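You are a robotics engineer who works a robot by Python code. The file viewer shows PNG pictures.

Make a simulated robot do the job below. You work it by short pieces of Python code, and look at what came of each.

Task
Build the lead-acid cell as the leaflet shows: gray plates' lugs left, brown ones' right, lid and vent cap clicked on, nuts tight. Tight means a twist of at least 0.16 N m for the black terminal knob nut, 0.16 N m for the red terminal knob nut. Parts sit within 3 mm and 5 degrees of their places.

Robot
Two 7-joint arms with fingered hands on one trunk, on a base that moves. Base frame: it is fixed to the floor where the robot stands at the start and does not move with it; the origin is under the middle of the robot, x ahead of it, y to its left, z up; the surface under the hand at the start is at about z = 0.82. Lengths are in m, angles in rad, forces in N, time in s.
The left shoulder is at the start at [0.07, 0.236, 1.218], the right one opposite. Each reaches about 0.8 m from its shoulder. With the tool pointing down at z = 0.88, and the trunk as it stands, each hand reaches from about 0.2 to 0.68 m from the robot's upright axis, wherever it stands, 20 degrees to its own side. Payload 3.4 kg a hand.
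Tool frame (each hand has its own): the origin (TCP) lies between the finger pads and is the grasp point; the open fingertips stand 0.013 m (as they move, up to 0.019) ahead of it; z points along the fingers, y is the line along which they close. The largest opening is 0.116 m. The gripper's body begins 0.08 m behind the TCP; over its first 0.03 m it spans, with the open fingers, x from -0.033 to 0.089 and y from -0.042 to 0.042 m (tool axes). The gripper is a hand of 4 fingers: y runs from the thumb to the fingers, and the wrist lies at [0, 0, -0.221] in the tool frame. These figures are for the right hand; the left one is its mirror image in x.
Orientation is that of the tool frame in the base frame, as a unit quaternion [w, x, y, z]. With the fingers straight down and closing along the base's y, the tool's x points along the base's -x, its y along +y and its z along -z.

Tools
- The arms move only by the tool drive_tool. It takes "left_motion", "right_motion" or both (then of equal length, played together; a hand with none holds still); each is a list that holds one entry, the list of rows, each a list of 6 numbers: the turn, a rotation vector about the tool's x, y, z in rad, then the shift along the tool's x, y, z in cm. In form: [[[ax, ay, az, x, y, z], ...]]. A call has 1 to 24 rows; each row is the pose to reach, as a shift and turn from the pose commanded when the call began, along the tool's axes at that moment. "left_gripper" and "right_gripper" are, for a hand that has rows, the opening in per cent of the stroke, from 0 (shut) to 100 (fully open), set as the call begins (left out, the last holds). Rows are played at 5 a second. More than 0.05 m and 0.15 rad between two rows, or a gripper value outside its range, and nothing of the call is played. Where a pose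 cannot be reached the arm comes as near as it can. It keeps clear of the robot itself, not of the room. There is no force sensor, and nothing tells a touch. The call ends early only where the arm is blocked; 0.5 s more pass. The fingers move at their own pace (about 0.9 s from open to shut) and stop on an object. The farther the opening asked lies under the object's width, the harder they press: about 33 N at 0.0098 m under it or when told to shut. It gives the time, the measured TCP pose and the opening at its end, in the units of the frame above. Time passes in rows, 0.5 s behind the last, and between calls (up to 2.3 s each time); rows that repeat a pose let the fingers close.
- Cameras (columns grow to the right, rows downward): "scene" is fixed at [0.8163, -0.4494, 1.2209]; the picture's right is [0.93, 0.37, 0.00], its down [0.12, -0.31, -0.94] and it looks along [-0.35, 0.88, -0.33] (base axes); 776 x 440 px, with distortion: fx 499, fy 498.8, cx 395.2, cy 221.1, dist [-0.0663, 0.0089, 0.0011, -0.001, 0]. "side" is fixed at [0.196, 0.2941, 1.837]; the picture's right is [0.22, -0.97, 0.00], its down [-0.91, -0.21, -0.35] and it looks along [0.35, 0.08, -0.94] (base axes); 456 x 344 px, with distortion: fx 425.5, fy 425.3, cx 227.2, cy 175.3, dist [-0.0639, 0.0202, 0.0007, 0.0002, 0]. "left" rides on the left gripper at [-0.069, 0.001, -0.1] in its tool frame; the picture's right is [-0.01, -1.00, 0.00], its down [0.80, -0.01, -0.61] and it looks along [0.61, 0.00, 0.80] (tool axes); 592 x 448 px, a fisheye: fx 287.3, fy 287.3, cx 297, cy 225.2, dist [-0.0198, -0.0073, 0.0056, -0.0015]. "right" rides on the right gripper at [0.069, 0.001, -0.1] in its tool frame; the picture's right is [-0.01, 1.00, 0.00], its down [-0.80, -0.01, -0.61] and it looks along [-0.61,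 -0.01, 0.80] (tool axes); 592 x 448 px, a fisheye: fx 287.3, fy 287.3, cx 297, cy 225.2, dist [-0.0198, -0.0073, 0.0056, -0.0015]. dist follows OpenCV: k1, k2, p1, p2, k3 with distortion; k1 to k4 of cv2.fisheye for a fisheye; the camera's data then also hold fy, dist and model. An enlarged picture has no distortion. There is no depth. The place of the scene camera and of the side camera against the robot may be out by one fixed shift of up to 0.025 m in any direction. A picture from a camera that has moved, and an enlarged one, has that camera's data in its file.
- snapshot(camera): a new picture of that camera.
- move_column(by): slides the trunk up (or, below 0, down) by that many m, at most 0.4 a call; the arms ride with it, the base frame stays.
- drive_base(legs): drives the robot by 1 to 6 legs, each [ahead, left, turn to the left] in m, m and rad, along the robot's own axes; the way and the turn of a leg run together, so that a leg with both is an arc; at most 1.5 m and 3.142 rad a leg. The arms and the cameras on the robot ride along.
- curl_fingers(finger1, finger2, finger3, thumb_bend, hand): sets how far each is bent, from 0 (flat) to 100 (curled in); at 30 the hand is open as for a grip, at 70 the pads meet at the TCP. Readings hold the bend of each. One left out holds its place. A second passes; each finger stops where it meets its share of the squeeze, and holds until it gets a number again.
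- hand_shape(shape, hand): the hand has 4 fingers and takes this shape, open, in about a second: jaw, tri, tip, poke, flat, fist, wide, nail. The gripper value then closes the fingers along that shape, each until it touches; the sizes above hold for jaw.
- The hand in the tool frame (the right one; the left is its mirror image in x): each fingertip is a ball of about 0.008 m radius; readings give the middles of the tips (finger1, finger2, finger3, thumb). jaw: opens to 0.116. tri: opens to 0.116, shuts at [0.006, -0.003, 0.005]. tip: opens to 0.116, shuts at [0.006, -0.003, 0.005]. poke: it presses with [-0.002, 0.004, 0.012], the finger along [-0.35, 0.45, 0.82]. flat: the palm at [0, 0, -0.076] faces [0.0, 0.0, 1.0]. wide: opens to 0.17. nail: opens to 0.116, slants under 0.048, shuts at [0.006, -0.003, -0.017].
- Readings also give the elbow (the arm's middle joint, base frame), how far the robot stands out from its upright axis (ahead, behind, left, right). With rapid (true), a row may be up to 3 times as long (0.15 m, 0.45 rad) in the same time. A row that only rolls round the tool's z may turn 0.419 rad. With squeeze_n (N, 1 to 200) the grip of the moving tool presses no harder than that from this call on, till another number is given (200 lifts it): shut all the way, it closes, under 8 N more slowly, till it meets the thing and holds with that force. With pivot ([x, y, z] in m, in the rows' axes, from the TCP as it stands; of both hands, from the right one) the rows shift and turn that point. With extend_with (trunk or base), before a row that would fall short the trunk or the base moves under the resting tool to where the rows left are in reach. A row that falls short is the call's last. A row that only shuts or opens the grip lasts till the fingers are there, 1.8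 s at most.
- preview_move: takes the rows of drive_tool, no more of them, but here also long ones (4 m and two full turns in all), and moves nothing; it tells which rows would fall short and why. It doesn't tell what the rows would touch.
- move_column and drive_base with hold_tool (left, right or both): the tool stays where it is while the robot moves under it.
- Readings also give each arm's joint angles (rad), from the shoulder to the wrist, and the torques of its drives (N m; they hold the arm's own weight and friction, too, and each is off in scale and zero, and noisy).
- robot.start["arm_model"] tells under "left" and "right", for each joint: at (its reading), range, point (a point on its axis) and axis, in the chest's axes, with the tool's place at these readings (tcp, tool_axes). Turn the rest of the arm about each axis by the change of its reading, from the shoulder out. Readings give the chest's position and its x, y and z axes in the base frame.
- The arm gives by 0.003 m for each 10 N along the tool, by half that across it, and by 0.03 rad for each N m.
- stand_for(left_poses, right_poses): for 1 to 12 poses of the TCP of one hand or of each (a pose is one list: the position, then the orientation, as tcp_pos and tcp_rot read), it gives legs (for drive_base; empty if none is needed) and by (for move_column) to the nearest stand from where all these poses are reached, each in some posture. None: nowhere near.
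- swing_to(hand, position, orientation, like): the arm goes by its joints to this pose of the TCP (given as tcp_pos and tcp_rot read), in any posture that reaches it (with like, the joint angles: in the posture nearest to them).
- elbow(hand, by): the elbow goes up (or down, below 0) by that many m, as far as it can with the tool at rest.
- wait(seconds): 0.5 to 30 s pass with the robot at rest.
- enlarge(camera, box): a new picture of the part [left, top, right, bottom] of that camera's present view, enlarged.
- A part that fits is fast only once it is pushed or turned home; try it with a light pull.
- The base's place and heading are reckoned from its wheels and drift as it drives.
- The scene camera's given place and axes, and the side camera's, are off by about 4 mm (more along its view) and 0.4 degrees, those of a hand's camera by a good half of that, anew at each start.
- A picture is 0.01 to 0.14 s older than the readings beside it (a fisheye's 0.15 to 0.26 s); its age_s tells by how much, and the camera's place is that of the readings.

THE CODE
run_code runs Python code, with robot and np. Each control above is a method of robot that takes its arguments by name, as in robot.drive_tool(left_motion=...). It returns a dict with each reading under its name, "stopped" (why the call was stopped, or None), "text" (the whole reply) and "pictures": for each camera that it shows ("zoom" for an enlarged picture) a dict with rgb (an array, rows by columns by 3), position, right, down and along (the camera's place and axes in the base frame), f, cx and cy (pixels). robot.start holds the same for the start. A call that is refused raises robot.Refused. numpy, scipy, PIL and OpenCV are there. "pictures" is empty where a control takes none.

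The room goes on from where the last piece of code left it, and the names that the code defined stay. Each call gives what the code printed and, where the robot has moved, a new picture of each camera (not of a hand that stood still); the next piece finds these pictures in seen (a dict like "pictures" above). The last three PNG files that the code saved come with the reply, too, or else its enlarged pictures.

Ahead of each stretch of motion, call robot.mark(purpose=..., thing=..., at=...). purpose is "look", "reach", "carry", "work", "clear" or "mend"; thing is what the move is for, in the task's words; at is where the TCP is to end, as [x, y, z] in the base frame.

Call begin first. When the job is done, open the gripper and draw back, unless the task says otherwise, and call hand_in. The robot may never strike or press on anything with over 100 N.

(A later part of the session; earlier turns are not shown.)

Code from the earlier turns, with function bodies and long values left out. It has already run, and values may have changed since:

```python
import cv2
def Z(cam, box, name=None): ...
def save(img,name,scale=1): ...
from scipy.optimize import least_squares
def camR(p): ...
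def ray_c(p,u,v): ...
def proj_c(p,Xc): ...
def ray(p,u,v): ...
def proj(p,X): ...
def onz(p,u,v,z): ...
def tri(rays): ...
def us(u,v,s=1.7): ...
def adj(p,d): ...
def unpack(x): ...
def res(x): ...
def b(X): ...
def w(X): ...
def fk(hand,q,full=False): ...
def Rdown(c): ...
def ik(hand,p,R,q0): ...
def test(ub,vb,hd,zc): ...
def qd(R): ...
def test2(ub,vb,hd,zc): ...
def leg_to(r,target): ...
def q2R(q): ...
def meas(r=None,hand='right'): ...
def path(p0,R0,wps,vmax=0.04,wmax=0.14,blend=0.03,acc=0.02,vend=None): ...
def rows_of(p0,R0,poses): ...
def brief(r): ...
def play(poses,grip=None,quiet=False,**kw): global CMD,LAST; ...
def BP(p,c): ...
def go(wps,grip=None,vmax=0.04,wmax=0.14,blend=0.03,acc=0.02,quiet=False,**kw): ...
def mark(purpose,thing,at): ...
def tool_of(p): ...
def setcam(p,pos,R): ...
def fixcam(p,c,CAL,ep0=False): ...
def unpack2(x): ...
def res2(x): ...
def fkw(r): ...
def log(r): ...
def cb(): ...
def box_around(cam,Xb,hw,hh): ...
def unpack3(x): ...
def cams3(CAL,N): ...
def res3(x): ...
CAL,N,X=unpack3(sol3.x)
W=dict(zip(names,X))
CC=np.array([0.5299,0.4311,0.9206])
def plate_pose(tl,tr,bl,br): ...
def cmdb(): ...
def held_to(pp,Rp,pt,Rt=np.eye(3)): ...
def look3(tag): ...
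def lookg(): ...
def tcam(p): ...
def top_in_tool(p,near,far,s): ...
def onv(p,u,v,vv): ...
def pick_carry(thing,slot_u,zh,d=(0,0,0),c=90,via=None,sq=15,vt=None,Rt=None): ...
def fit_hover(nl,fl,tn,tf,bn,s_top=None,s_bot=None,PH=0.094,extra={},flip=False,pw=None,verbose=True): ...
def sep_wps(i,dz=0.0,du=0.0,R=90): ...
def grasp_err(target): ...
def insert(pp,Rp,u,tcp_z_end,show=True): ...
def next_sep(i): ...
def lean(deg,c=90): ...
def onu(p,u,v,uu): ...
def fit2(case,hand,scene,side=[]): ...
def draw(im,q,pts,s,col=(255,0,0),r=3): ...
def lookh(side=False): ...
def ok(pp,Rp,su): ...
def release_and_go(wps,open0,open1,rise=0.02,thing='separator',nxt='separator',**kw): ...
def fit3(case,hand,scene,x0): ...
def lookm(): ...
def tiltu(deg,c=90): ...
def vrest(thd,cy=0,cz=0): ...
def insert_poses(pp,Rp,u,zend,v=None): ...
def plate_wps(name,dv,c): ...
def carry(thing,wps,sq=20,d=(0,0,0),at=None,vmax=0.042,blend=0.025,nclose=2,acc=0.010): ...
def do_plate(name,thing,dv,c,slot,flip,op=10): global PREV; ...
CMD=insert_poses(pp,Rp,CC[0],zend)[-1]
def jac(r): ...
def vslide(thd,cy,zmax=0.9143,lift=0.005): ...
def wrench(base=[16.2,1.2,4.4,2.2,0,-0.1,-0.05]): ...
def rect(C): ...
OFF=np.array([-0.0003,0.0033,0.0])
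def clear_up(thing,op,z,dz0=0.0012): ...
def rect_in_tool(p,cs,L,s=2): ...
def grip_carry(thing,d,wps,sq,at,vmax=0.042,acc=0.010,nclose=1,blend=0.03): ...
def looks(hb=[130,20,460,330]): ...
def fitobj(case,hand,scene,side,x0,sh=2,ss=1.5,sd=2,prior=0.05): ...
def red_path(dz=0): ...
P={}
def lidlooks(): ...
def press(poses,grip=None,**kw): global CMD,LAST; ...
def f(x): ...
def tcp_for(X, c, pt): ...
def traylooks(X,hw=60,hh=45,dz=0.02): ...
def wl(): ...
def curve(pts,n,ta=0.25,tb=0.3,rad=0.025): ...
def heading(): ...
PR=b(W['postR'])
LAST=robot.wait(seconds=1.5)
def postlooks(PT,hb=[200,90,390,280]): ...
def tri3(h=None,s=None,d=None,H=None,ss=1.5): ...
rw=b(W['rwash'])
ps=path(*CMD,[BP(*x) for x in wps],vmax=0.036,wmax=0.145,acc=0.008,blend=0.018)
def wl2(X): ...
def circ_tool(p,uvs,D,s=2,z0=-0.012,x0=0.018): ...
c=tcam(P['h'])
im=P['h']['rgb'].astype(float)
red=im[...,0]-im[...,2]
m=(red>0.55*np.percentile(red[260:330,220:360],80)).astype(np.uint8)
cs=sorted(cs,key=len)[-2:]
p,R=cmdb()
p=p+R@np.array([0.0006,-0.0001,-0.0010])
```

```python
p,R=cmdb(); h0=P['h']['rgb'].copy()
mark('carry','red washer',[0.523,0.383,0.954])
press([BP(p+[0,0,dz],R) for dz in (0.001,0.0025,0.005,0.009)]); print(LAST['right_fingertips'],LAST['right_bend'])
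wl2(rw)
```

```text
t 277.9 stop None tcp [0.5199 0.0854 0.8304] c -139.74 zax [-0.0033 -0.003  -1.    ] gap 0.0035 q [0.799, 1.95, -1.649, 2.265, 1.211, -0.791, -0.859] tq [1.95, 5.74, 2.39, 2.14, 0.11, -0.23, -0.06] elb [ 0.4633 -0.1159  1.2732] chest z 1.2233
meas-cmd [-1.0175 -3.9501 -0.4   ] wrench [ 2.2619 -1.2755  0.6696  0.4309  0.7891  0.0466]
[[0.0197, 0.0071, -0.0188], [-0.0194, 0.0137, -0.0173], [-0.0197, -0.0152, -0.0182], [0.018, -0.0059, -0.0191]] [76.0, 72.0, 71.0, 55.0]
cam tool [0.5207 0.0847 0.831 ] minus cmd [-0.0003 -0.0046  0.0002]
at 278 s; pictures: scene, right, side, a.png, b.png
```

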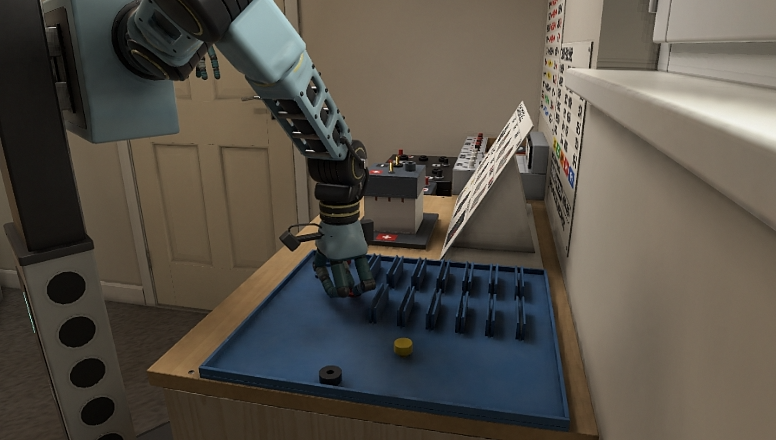

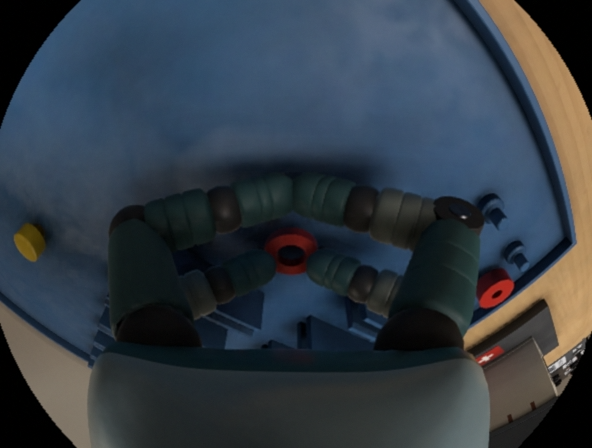

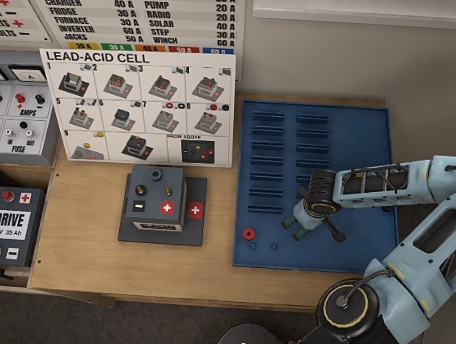

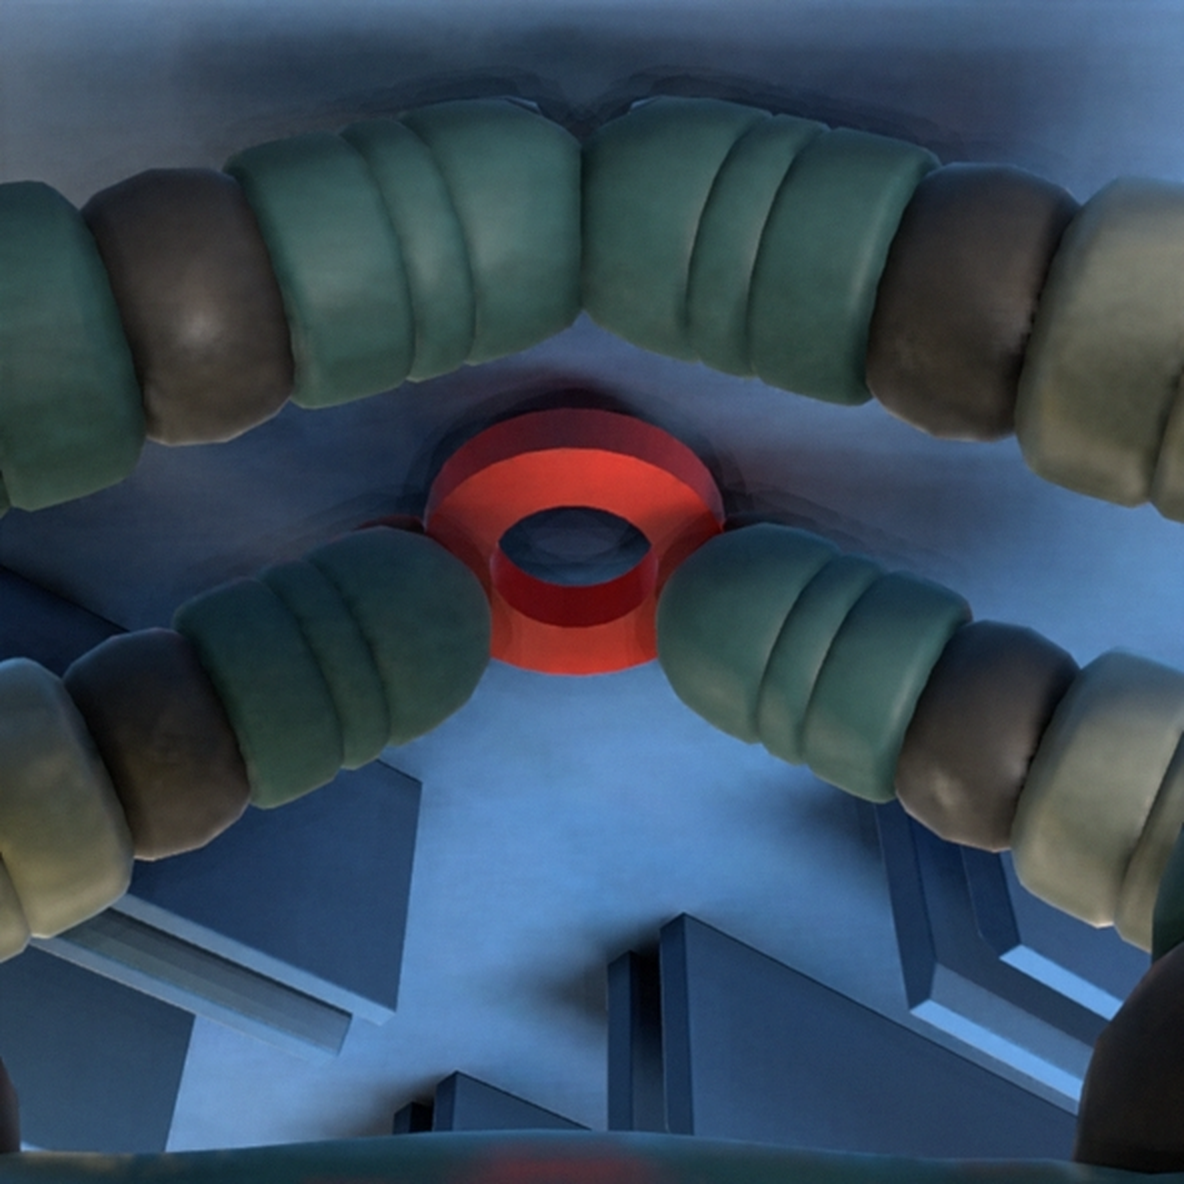

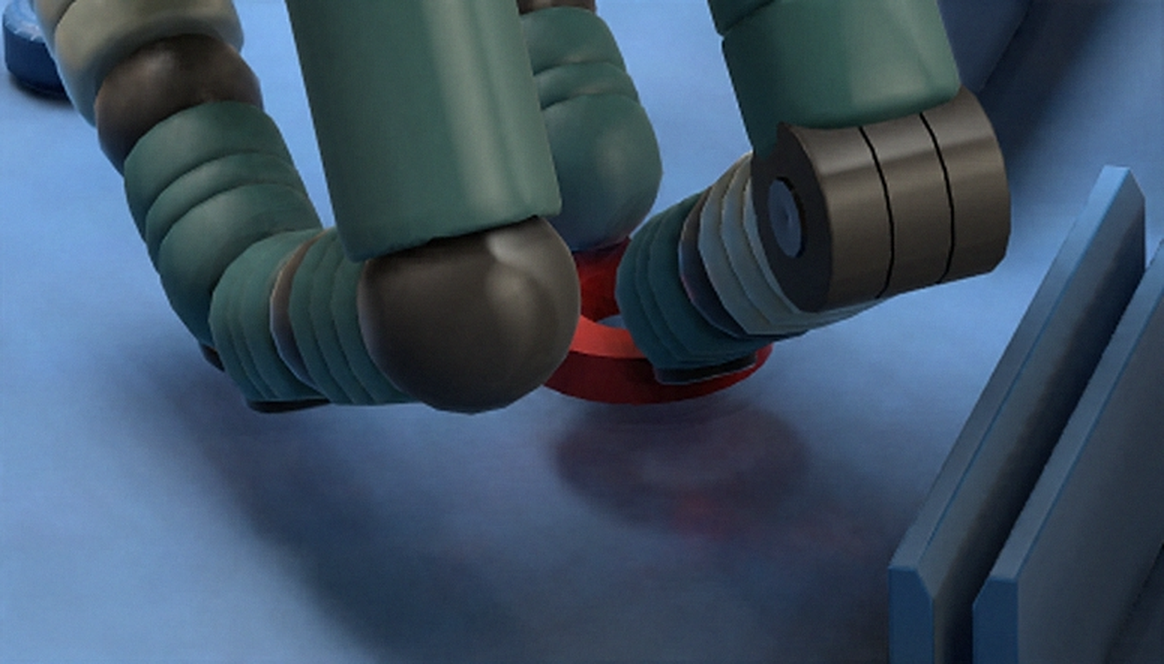

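```python
wt,_=circ_tool(P['h'],[(492,567),(657,567),(575,506),(575,627)],0.0135,x0=-0.019); print(wt)
wt=onz(tcam(P['h']),*us(575,567,2),-0.0110); print(wt)
p,R=cmdb(); S0=p+R@wt
E=np.array([PR[0],PR[1],0.993])+OFF+[0.0008,0,0]
X=curve([S0,S0+[0,0.004,0.045],[0.533,0.24,0.965],[0.531,0.35,1.012],E+[0,-0.006,0.018],E],18,ta=0.22,tb=0.35,rad=0.018)
th=np.linspace(heading(),228,19)[1:]
ps=[BP(tcp_for(x,c_,wt),c_) for x,c_ in zip(X,th)]
print(np.round(X,4))
r=robot.preview_move(right_motion=[rows_of(*CMD,ps)]); print(r['text'].split('\n')[0]); assert 'every row' in r['text']
mark('carry','red washer',tcp_for([PR[0],PR[1],0.9647],228,wt))
play(ps); print(LAST['right_fingertips'])
postlooks(PR,[200,130,390,320])
```

```text
[-0.0192 -0.001  -0.01  ]
[-0.0181 -0.001  -0.011 ]
[[0.5354 0.1006 0.8456]
 [0.5354 0.1016 0.8571]
 [0.5354 0.1041 0.8756]
 [0.5352 0.1182 0.8947]
 [0.5347 0.1443 0.9099]
 [0.5342 0.1705 0.9249]
 [0.5338 0.1967 0.94  ]
 [0.5333 0.2228 0.9551]
 [0.5328 0.2496 0.969 ]
 [0.5323 0.2774 0.981 ]
 [0.5318 0.3051 0.9928]
 [0.5313 0.3327 1.0046]
 [0.5309 0.3577 1.0111]
 [0.5305 0.3791 1.0114]
 [0.5303 0.3934 1.0077]
 [0.5302 0.4014 1.0021]
 [0.5302 0.4036 0.9953]
 [0.5302 0.4044 0.993 ]]
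every row is in reach
t 282.0 stop None tcp [0.5156 0.3886 0.9814] c -132.16 zax [-0.0044  0.0006 -1.    ] gap 0.0027 q [1.155, 1.014, -1.141, 1.871, 1.388, -1.696, -0.644] tq [13.63, 1.84, 4.12, 1.95, -0.07, -0.04, -0.12] elb [0.5455 0.0833 1.1684] chest z 1.2257
[[0.0197, 0.0071, -0.0188], [-0.0194, 0.0137, -0.0173], [-0.0188, -0.014, -0.0169], [0.018, -0.0059, -0.0191]]
cam tool [0.5159 0.3877 0.9797] minus cmd [-0.0014 -0.0038 -0.0023]
at 282 s; pictures: scene, right, side, a.png, b.png, c.png
```

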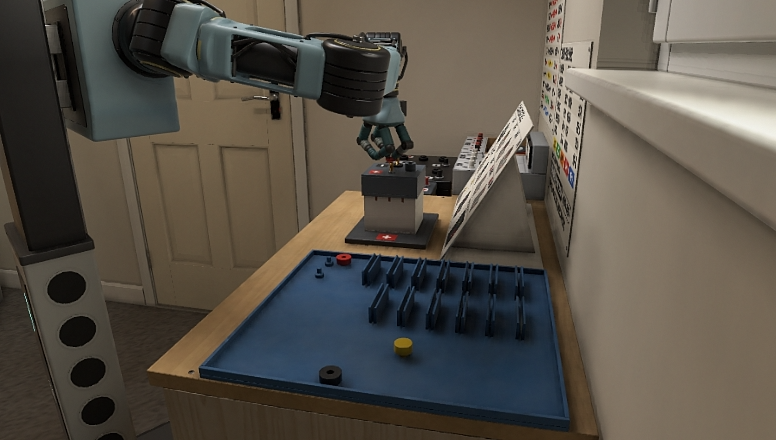

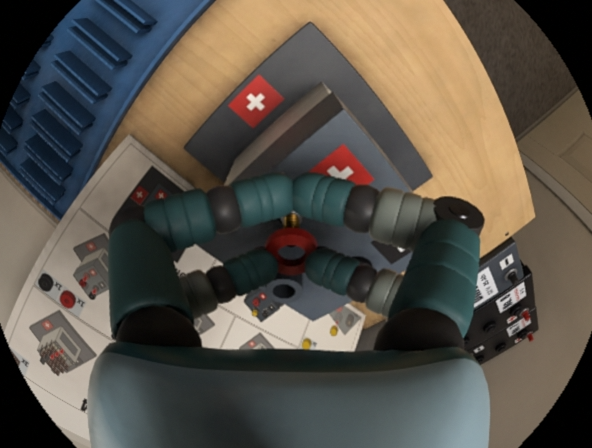

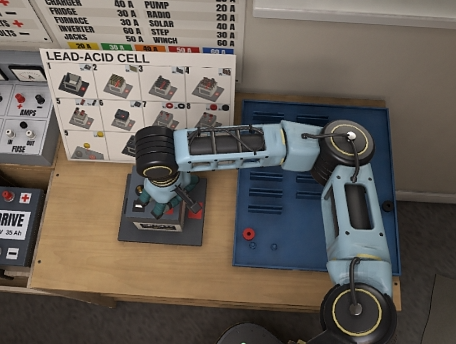

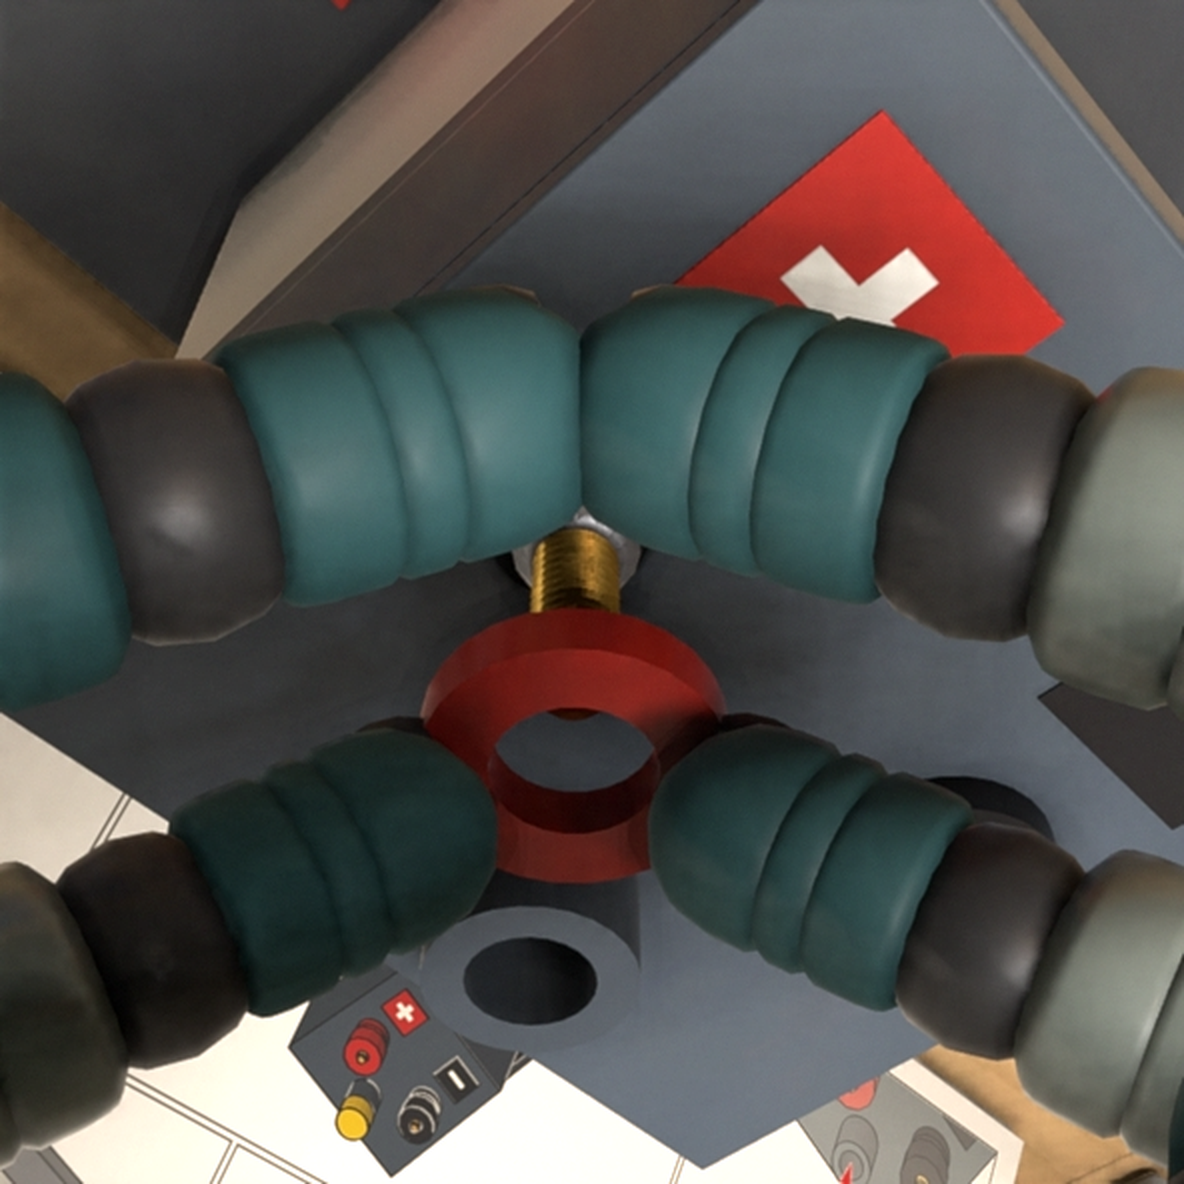

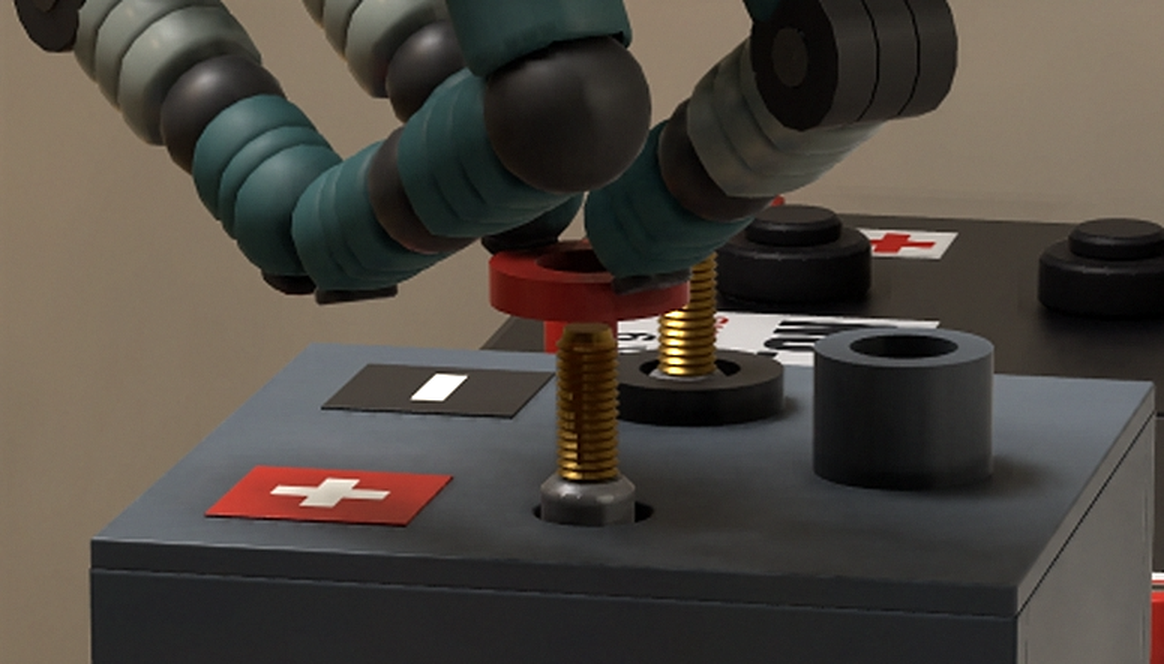

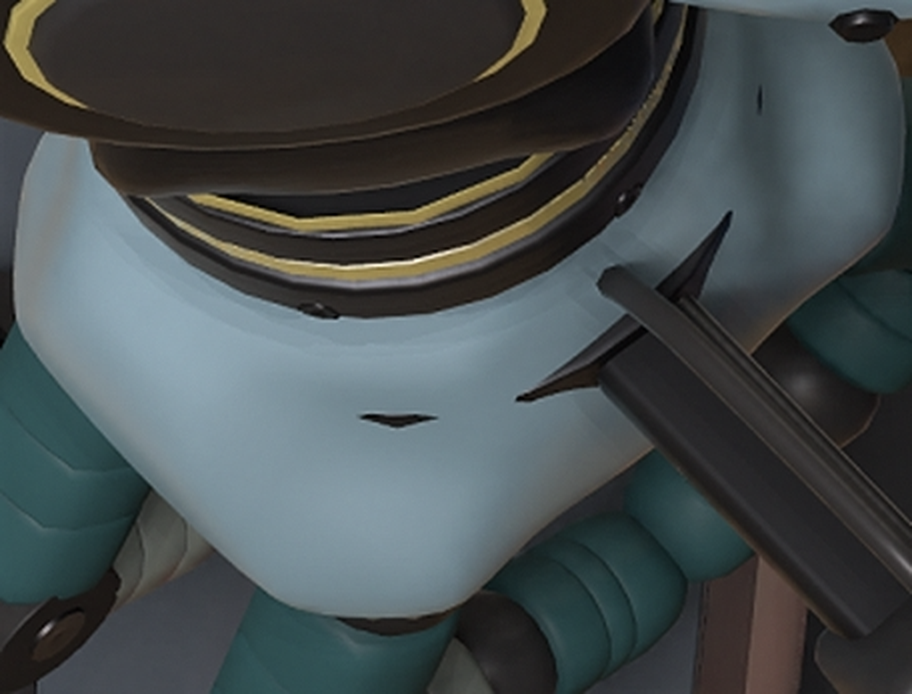

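```python
BASE=np.array(LAST['right_joint torques'])
p,R=cmdb(); p2=p+[-0.0002,0,-0.0265]
mark('carry','red washer',p2)
press(path(*CMD,[BP(p2,R)],vmax=0.007,acc=0.004,blend=0.002))
print(LAST['right_fingertips'])
postlooks(PR-[0,0,0.01],[200,150,390,340])
```

```text
t 283.6 stop None tcp [0.5175 0.3884 0.9554] c -132.16 zax [-0.0051  0.0025 -1.    ] gap 0.0027 q [1.11, 1.012, -1.164, 1.861, 1.347, -1.641, -0.651] tq [13.35, 2.23, 4.12, 2.66, -0.08, 0.04, -0.1] elb [0.5436 0.0815 1.163 ] chest z 1.2257
meas-cmd [ 0.3651 -3.1927 -0.1   ] wrench [-1.9943 -4.4073 -0.1741  1.0772 -0.4077 -0.0327]
[[0.0197, 0.0071, -0.0188], [-0.0194, 0.0137, -0.0173], [-0.0188, -0.014, -0.0169], [0.018, -0.0059, -0.0191]]
cam tool [0.5158 0.3864 0.9556] minus cmd [-0.0013 -0.0052  0.0001]
at 284 s; pictures: scene, right, side, a.png, b.png, c.png
```

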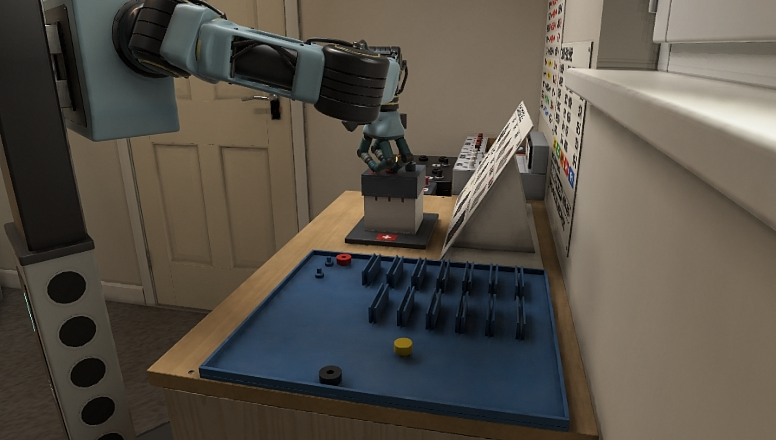

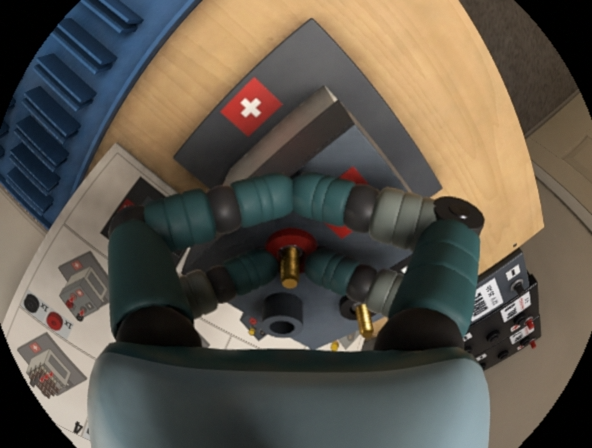

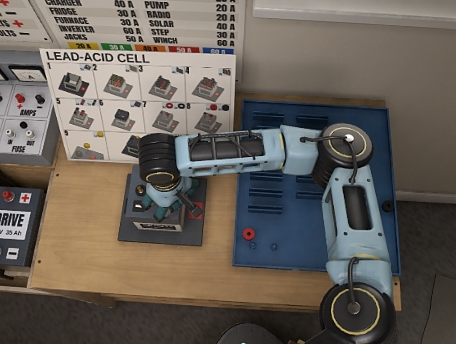

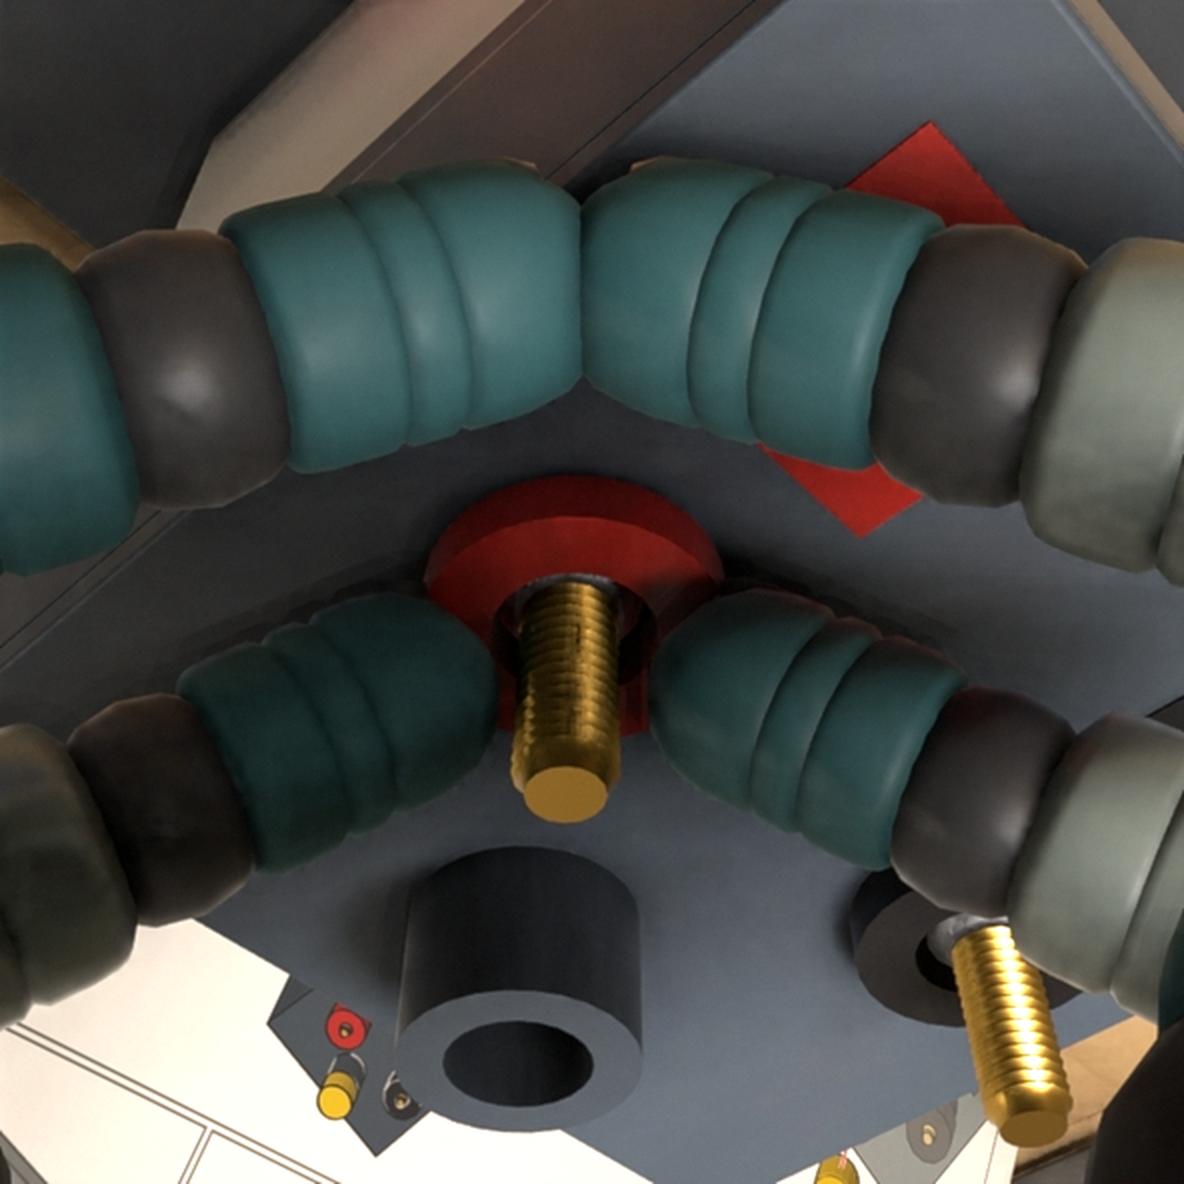

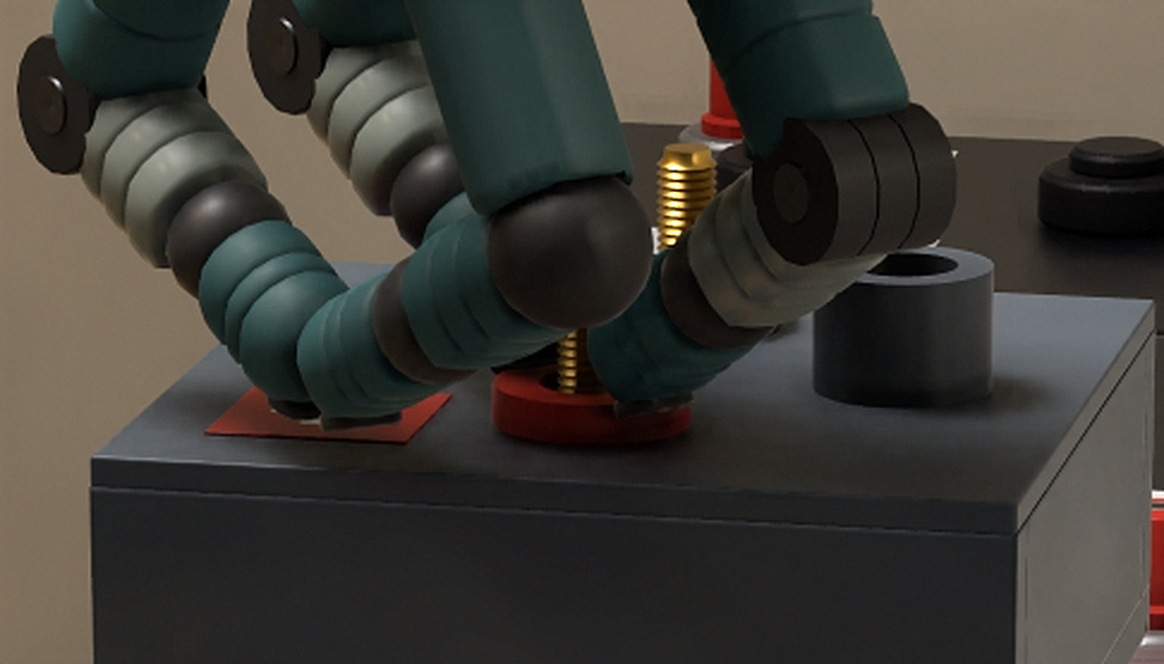

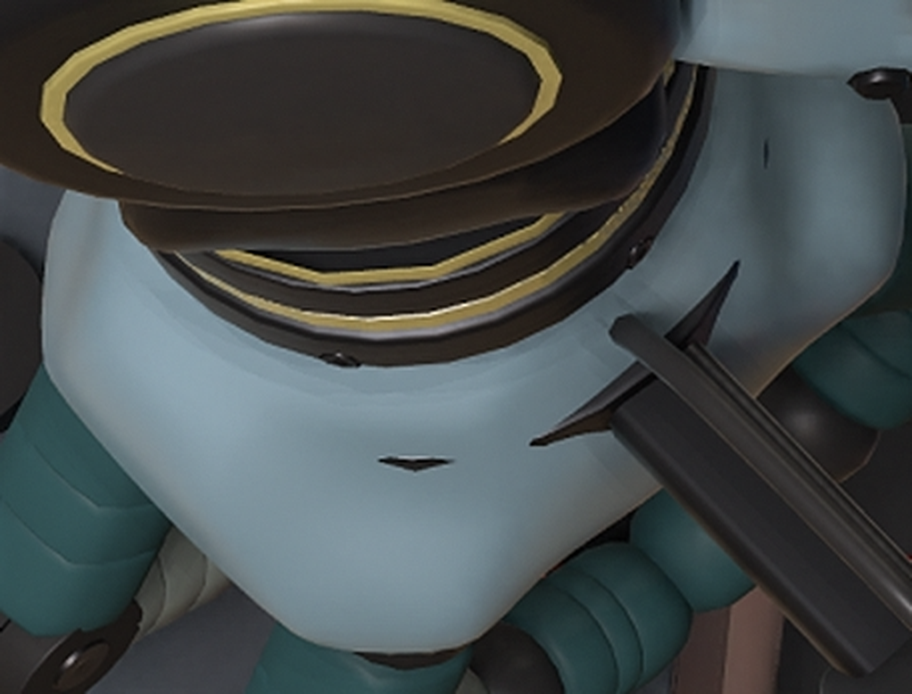

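```python
p,R=cmdb()
mark('clear','red washer',p+[0.005,-0.04,0.055])
first=BP(p+[0,0,-0.0007],R)
up=path(*first,[BP(p+[0,0,0.036],R),BP(p+[0.005,-0.04,0.055],236)],vmax=0.022,acc=0.012,blend=0.008)
play([first,first]+up,grip=23,quiet=True)
mark('reach','black terminal knob nut',[0.569,-0.092,0.842])
LAST=robot.hand_shape(shape='jaw',hand='right')
zz=Z('scene',box_around('scene',CC+[0.008,0,0.045],32,20)); save(np.clip(zz['rgb']*1.5,0,255).astype(np.uint8),'a.png',1.5)
P['hd']=Z('side',box_around('side',b(W['bnut']),16,14)); save(np.clip(P['hd']['rgb']*2,0,255).astype(np.uint8),'c.png',2)
P['hs']=Z('scene',box_around('scene',b(W['bnut']),32,20)); save(np.clip(P['hs']['rgb']*2,0,255).astype(np.uint8),'b.png',1.5)
```

```text
at 287 s; pictures: scene, right, side, a.png, c.png, b.png
```

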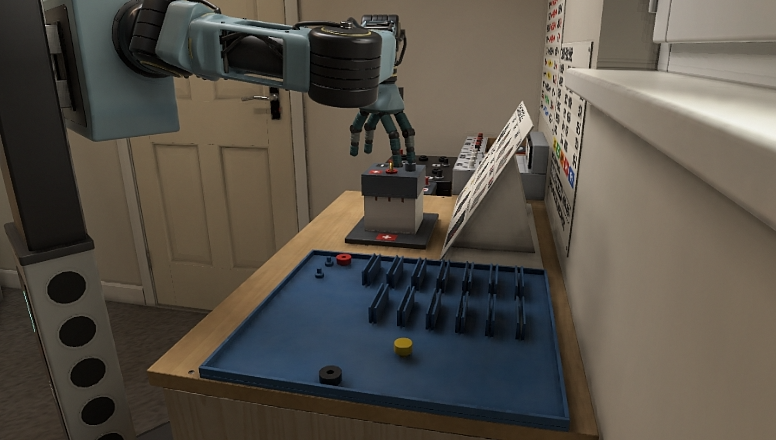

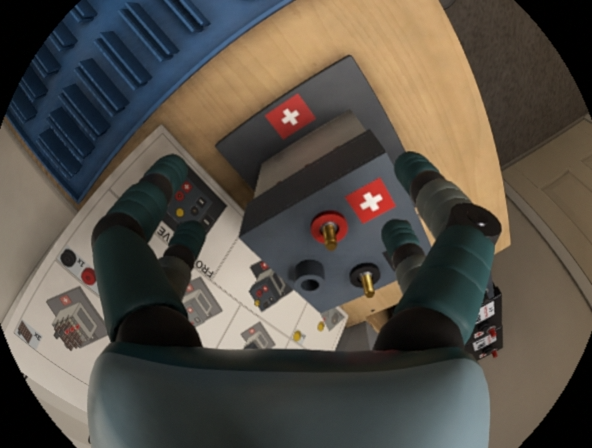

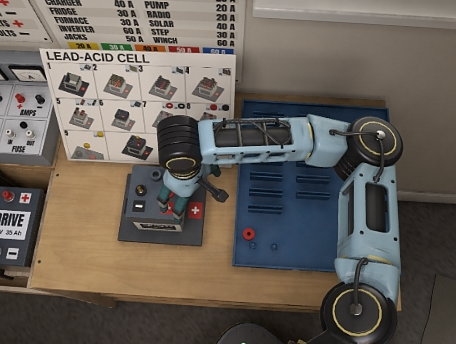

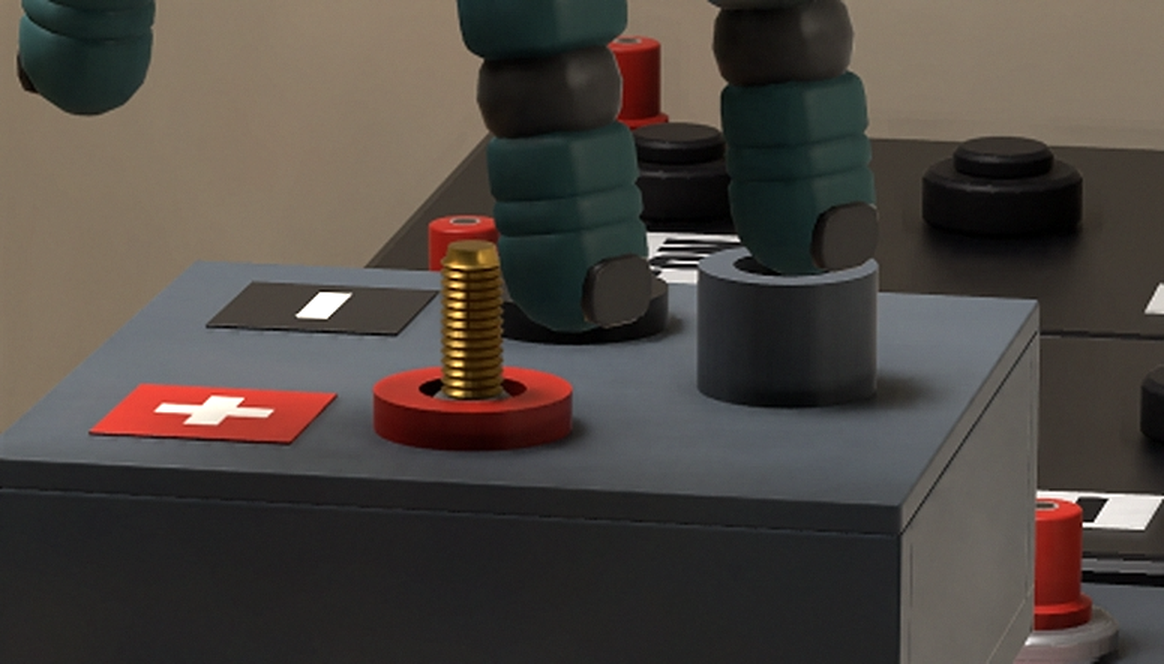

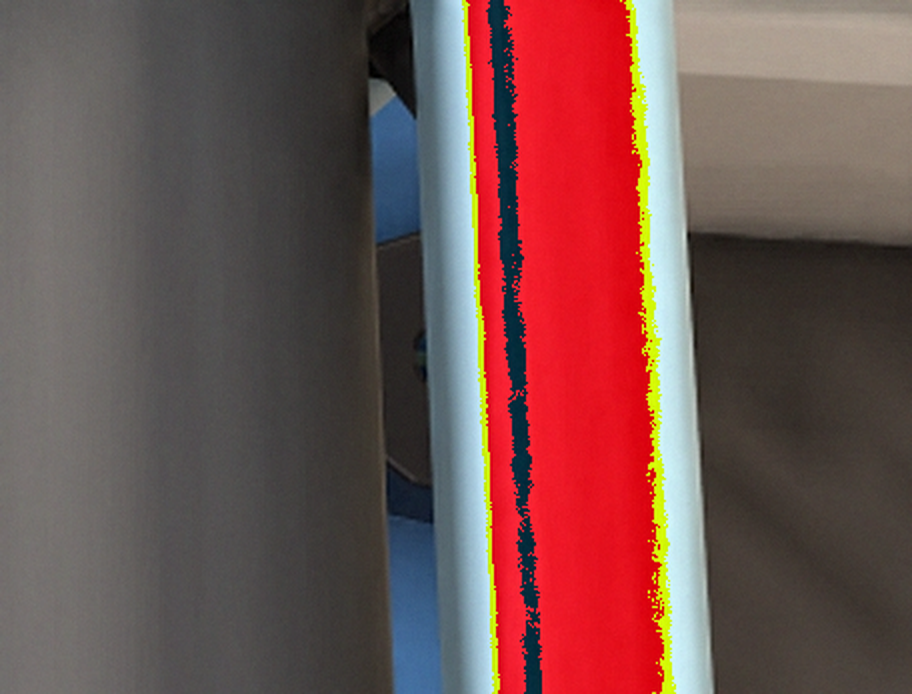

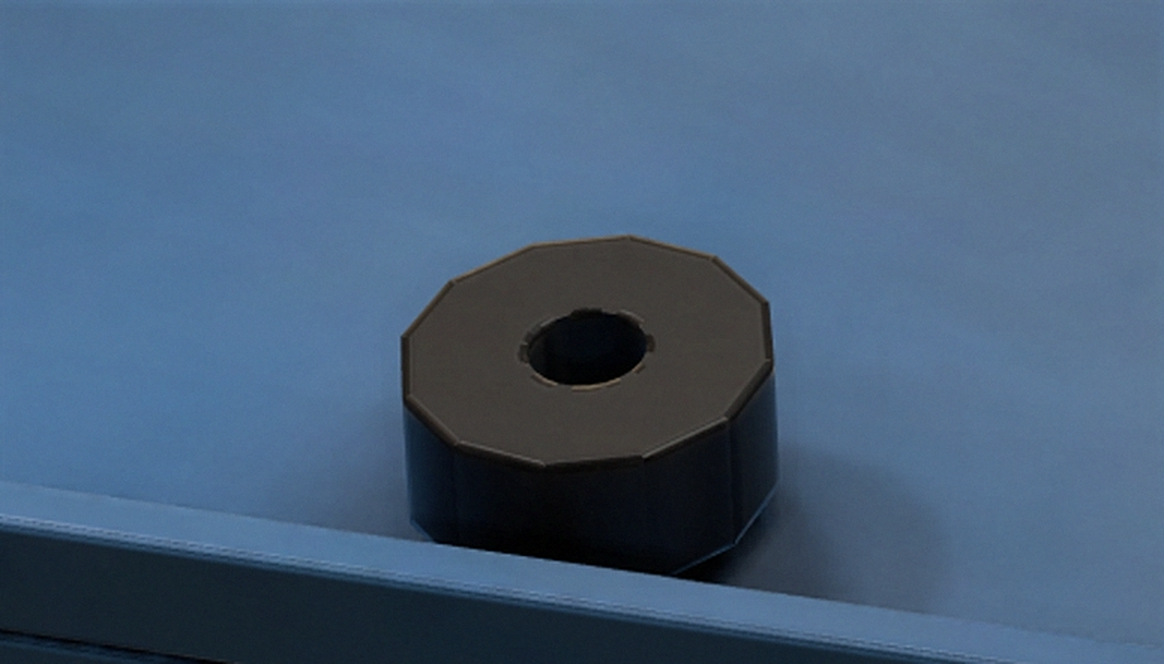

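```python
Sq=adj(P['hs'],CAL['S'])
cs=np.array([b(onz(Sq,*us(*uv,1.5),0.8410)) for uv in [(402,338),(451,281),(530,244),(629,236),(715,256),(768,302),(773,362),(729,420),(643,465),(546,472),(457,448),(404,400)]])
cn=cs.mean(0); print(cn,b(W['bnut'])); d=cs-cn
print(np.round(np.linalg.norm(d,axis=1)*1000,1),np.round(np.degrees(np.arctan2(d[:,1],d[:,0]))%30,1))
print('rim',b(onz(Sq,*us(0,481,1.5),0.8356)),b(onz(Sq,*us(700,578,1.5),0.8356)))
print('body bottom',b(onv(Sq,*us(734,545,1.5),cs[7][1])) if 0 else '')
for z in (0.828,0.829,0.830,0.831): print(z,(proj(Sq,w([cs[7][0],cs[7][1],z]))[0]+.5)*1.5-.5)
print('hole',np.linalg.norm(onz(Sq,*us(528,352,1.5),0.8405)-onz(Sq,*us(648,345,1.5),0.8405)))
```

```text
[ 0.5689 -0.111   0.841 ] [ 0.5691 -0.1108  0.8413]
[13.9 13.9 14.2 14.  14.  13.9 13.8 13.9 14.4 14.1 13.9 13.9] [6.  5.3 6.7 6.4 6.8 6.9 6.6 6.3 5.1 7.1 7.  6.9]
rim [ 0.5296 -0.1276  0.8356] [ 0.5827 -0.1273  0.8356]
body bottom 
0.828 [735.5479 569.9198]
0.829 [735.0477 558.4653]
0.83 [734.5468 546.998 ]
0.831 [734.0454 535.5177]
hole 0.00874479080268166
at 287 s; pictures: none, as the robot has not moved
```

```python
W['bnut']=w(cn); FJ=np.array([0.0186,0,0.005])
g=tcp_for([cn[0],cn[1],0.8375],261.4,FJ)+[0.0001,0.0031,0.0004]; print(g)
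wps=[([0.555,0.12,0.955],250),(g+[0,0.03,0.07],260),(g+[0,0,0.038],261.4),(g,261.4)]
ps=path(*CMD,[BP(*x) for x in wps],vmax=0.038,wmax=0.145,acc=0.008,blend=0.016)
r=robot.preview_move(right_motion=[rows_of(*CMD,ps)]); print(len(ps),r['text'].split('\n')[0]); assert 'every row' in r['text']
mark('reach','black terminal knob nut',g)
play(ps,grip=31); print(LAST['right_fingertips'])
def br(im,k): return np.clip(im.astype(float)*k,0,255).astype(np.uint8)
def nl(X,hb=[200,60,390,250]):
    P['h']=Z('right',hb); save(br(P['h']['rgb'],2),'a.png',2)
    P['zz']=Z('scene',box_around('scene',np.array(X),36,24)); save(br(P['zz']['rgb'],2),'b.png',1.5)
    print('cam tool',b(tool_of(P['h'])[0]),'minus cmd',b(tool_of(P['h'])[0]-CMD[0]))
nl(cn)
```

```text
[ 0.5718 -0.0895  0.8429]
18 every row is in reach
t 291.4 stop None tcp [ 0.5718 -0.0938  0.8436] c -98.9 zax [-0.0028  0.0004 -1.    ] gap 0.0365 q [1.1, 2.29, -1.983, 1.923, 1.646, -0.752, -2.492] tq [-4.86, 3.65, 2.52, 0.38, -0.07, -0.05, -0.02] elb [ 0.3745 -0.1684  1.2861] chest z 1.2225
[[0.0188, 0.0257, 0.0049], [-0.0185, 0.0264, 0.005], [-0.0195, -0.0269, 0.0054], [0.0186, -0.0259, 0.0039]]
cam tool [ 0.5722 -0.0947  0.8429] minus cmd [ 0.0004 -0.0052  0.    ]
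at 291 s; pictures: scene, right, side, a.png, b.png
```

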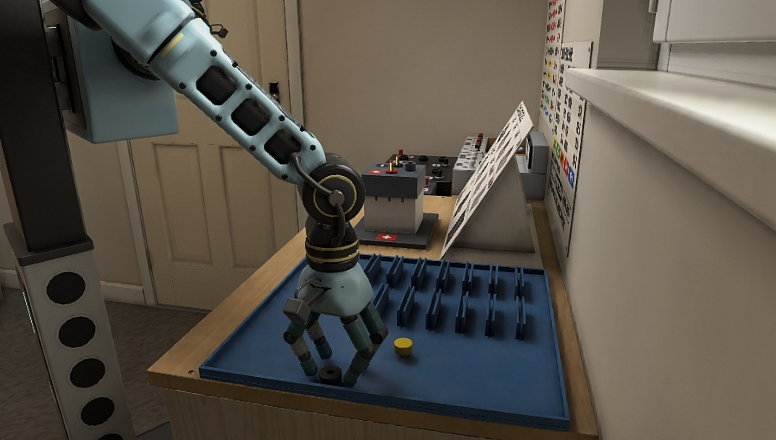

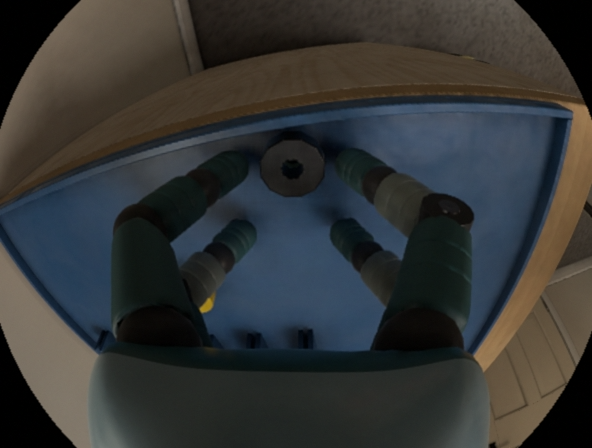

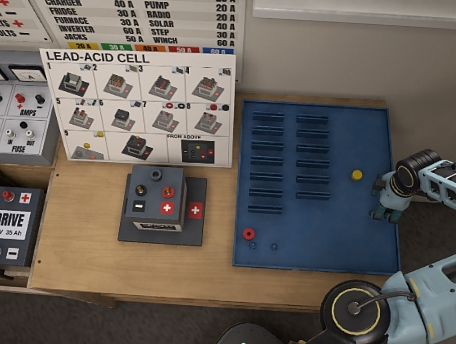

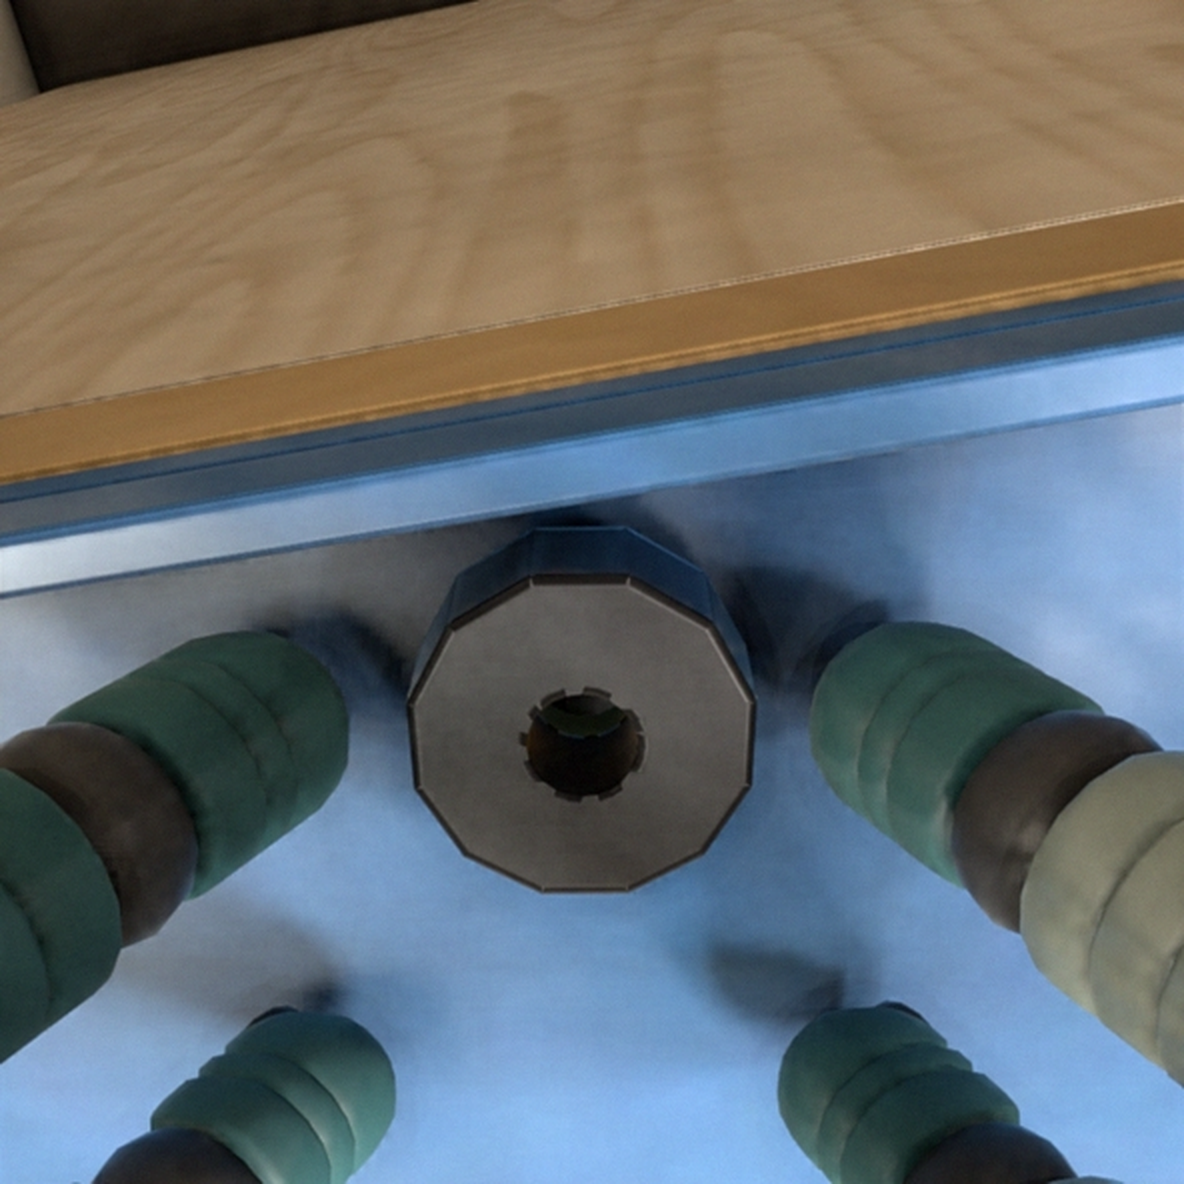

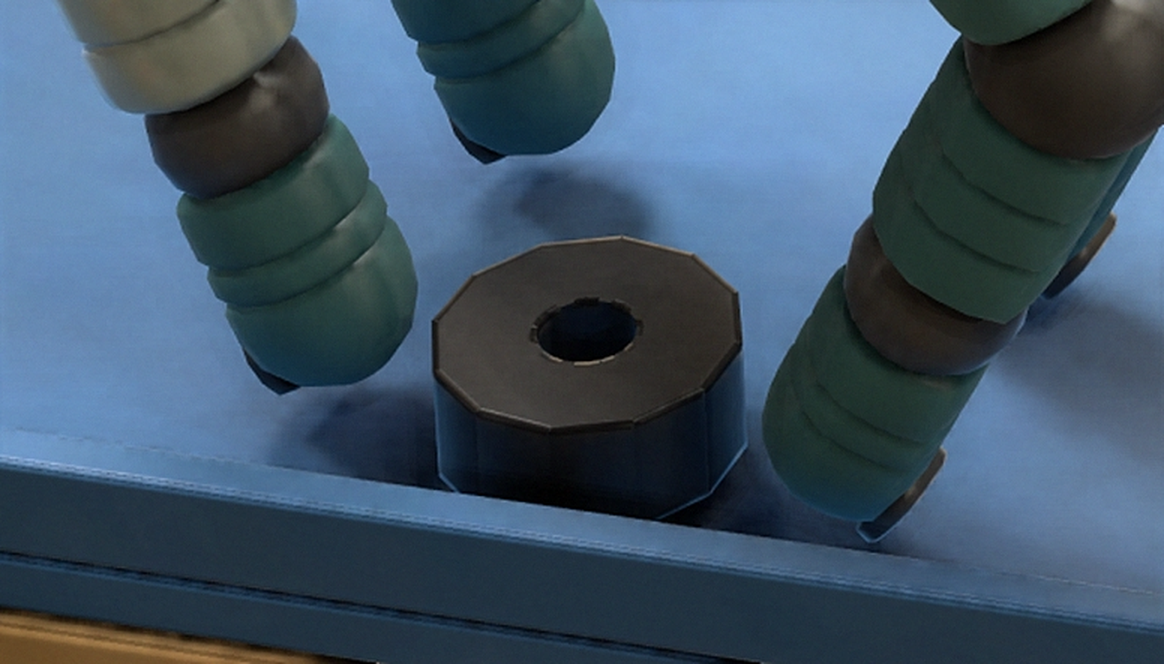

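```python
nt,res=circ_tool(P['h'],[(529,577),(630,576),(712,621),(757,699),(751,785),(704,855),(629,893),(540,893),(463,856),(414,787),(407,703),(449,624)],0.028,z0=0.002); print(nt,res)
c=tcam(P['h']); print('balls',onz(c,*us(250,730,2),0.0047),onz(c,*us(911,722,2),0.0047))
```

```text
[ 0.0182 -0.0001  0.0024] [-0.    0.02  0.06  0.03 -0.13 -0.    0.04  0.01  0.06 -0.03 -0.04 -0.02]
balls [ 0.0186 -0.0266  0.0047] [0.0189 0.026  0.0047]
at 291 s; pictures: none, as the robot has not moved
```

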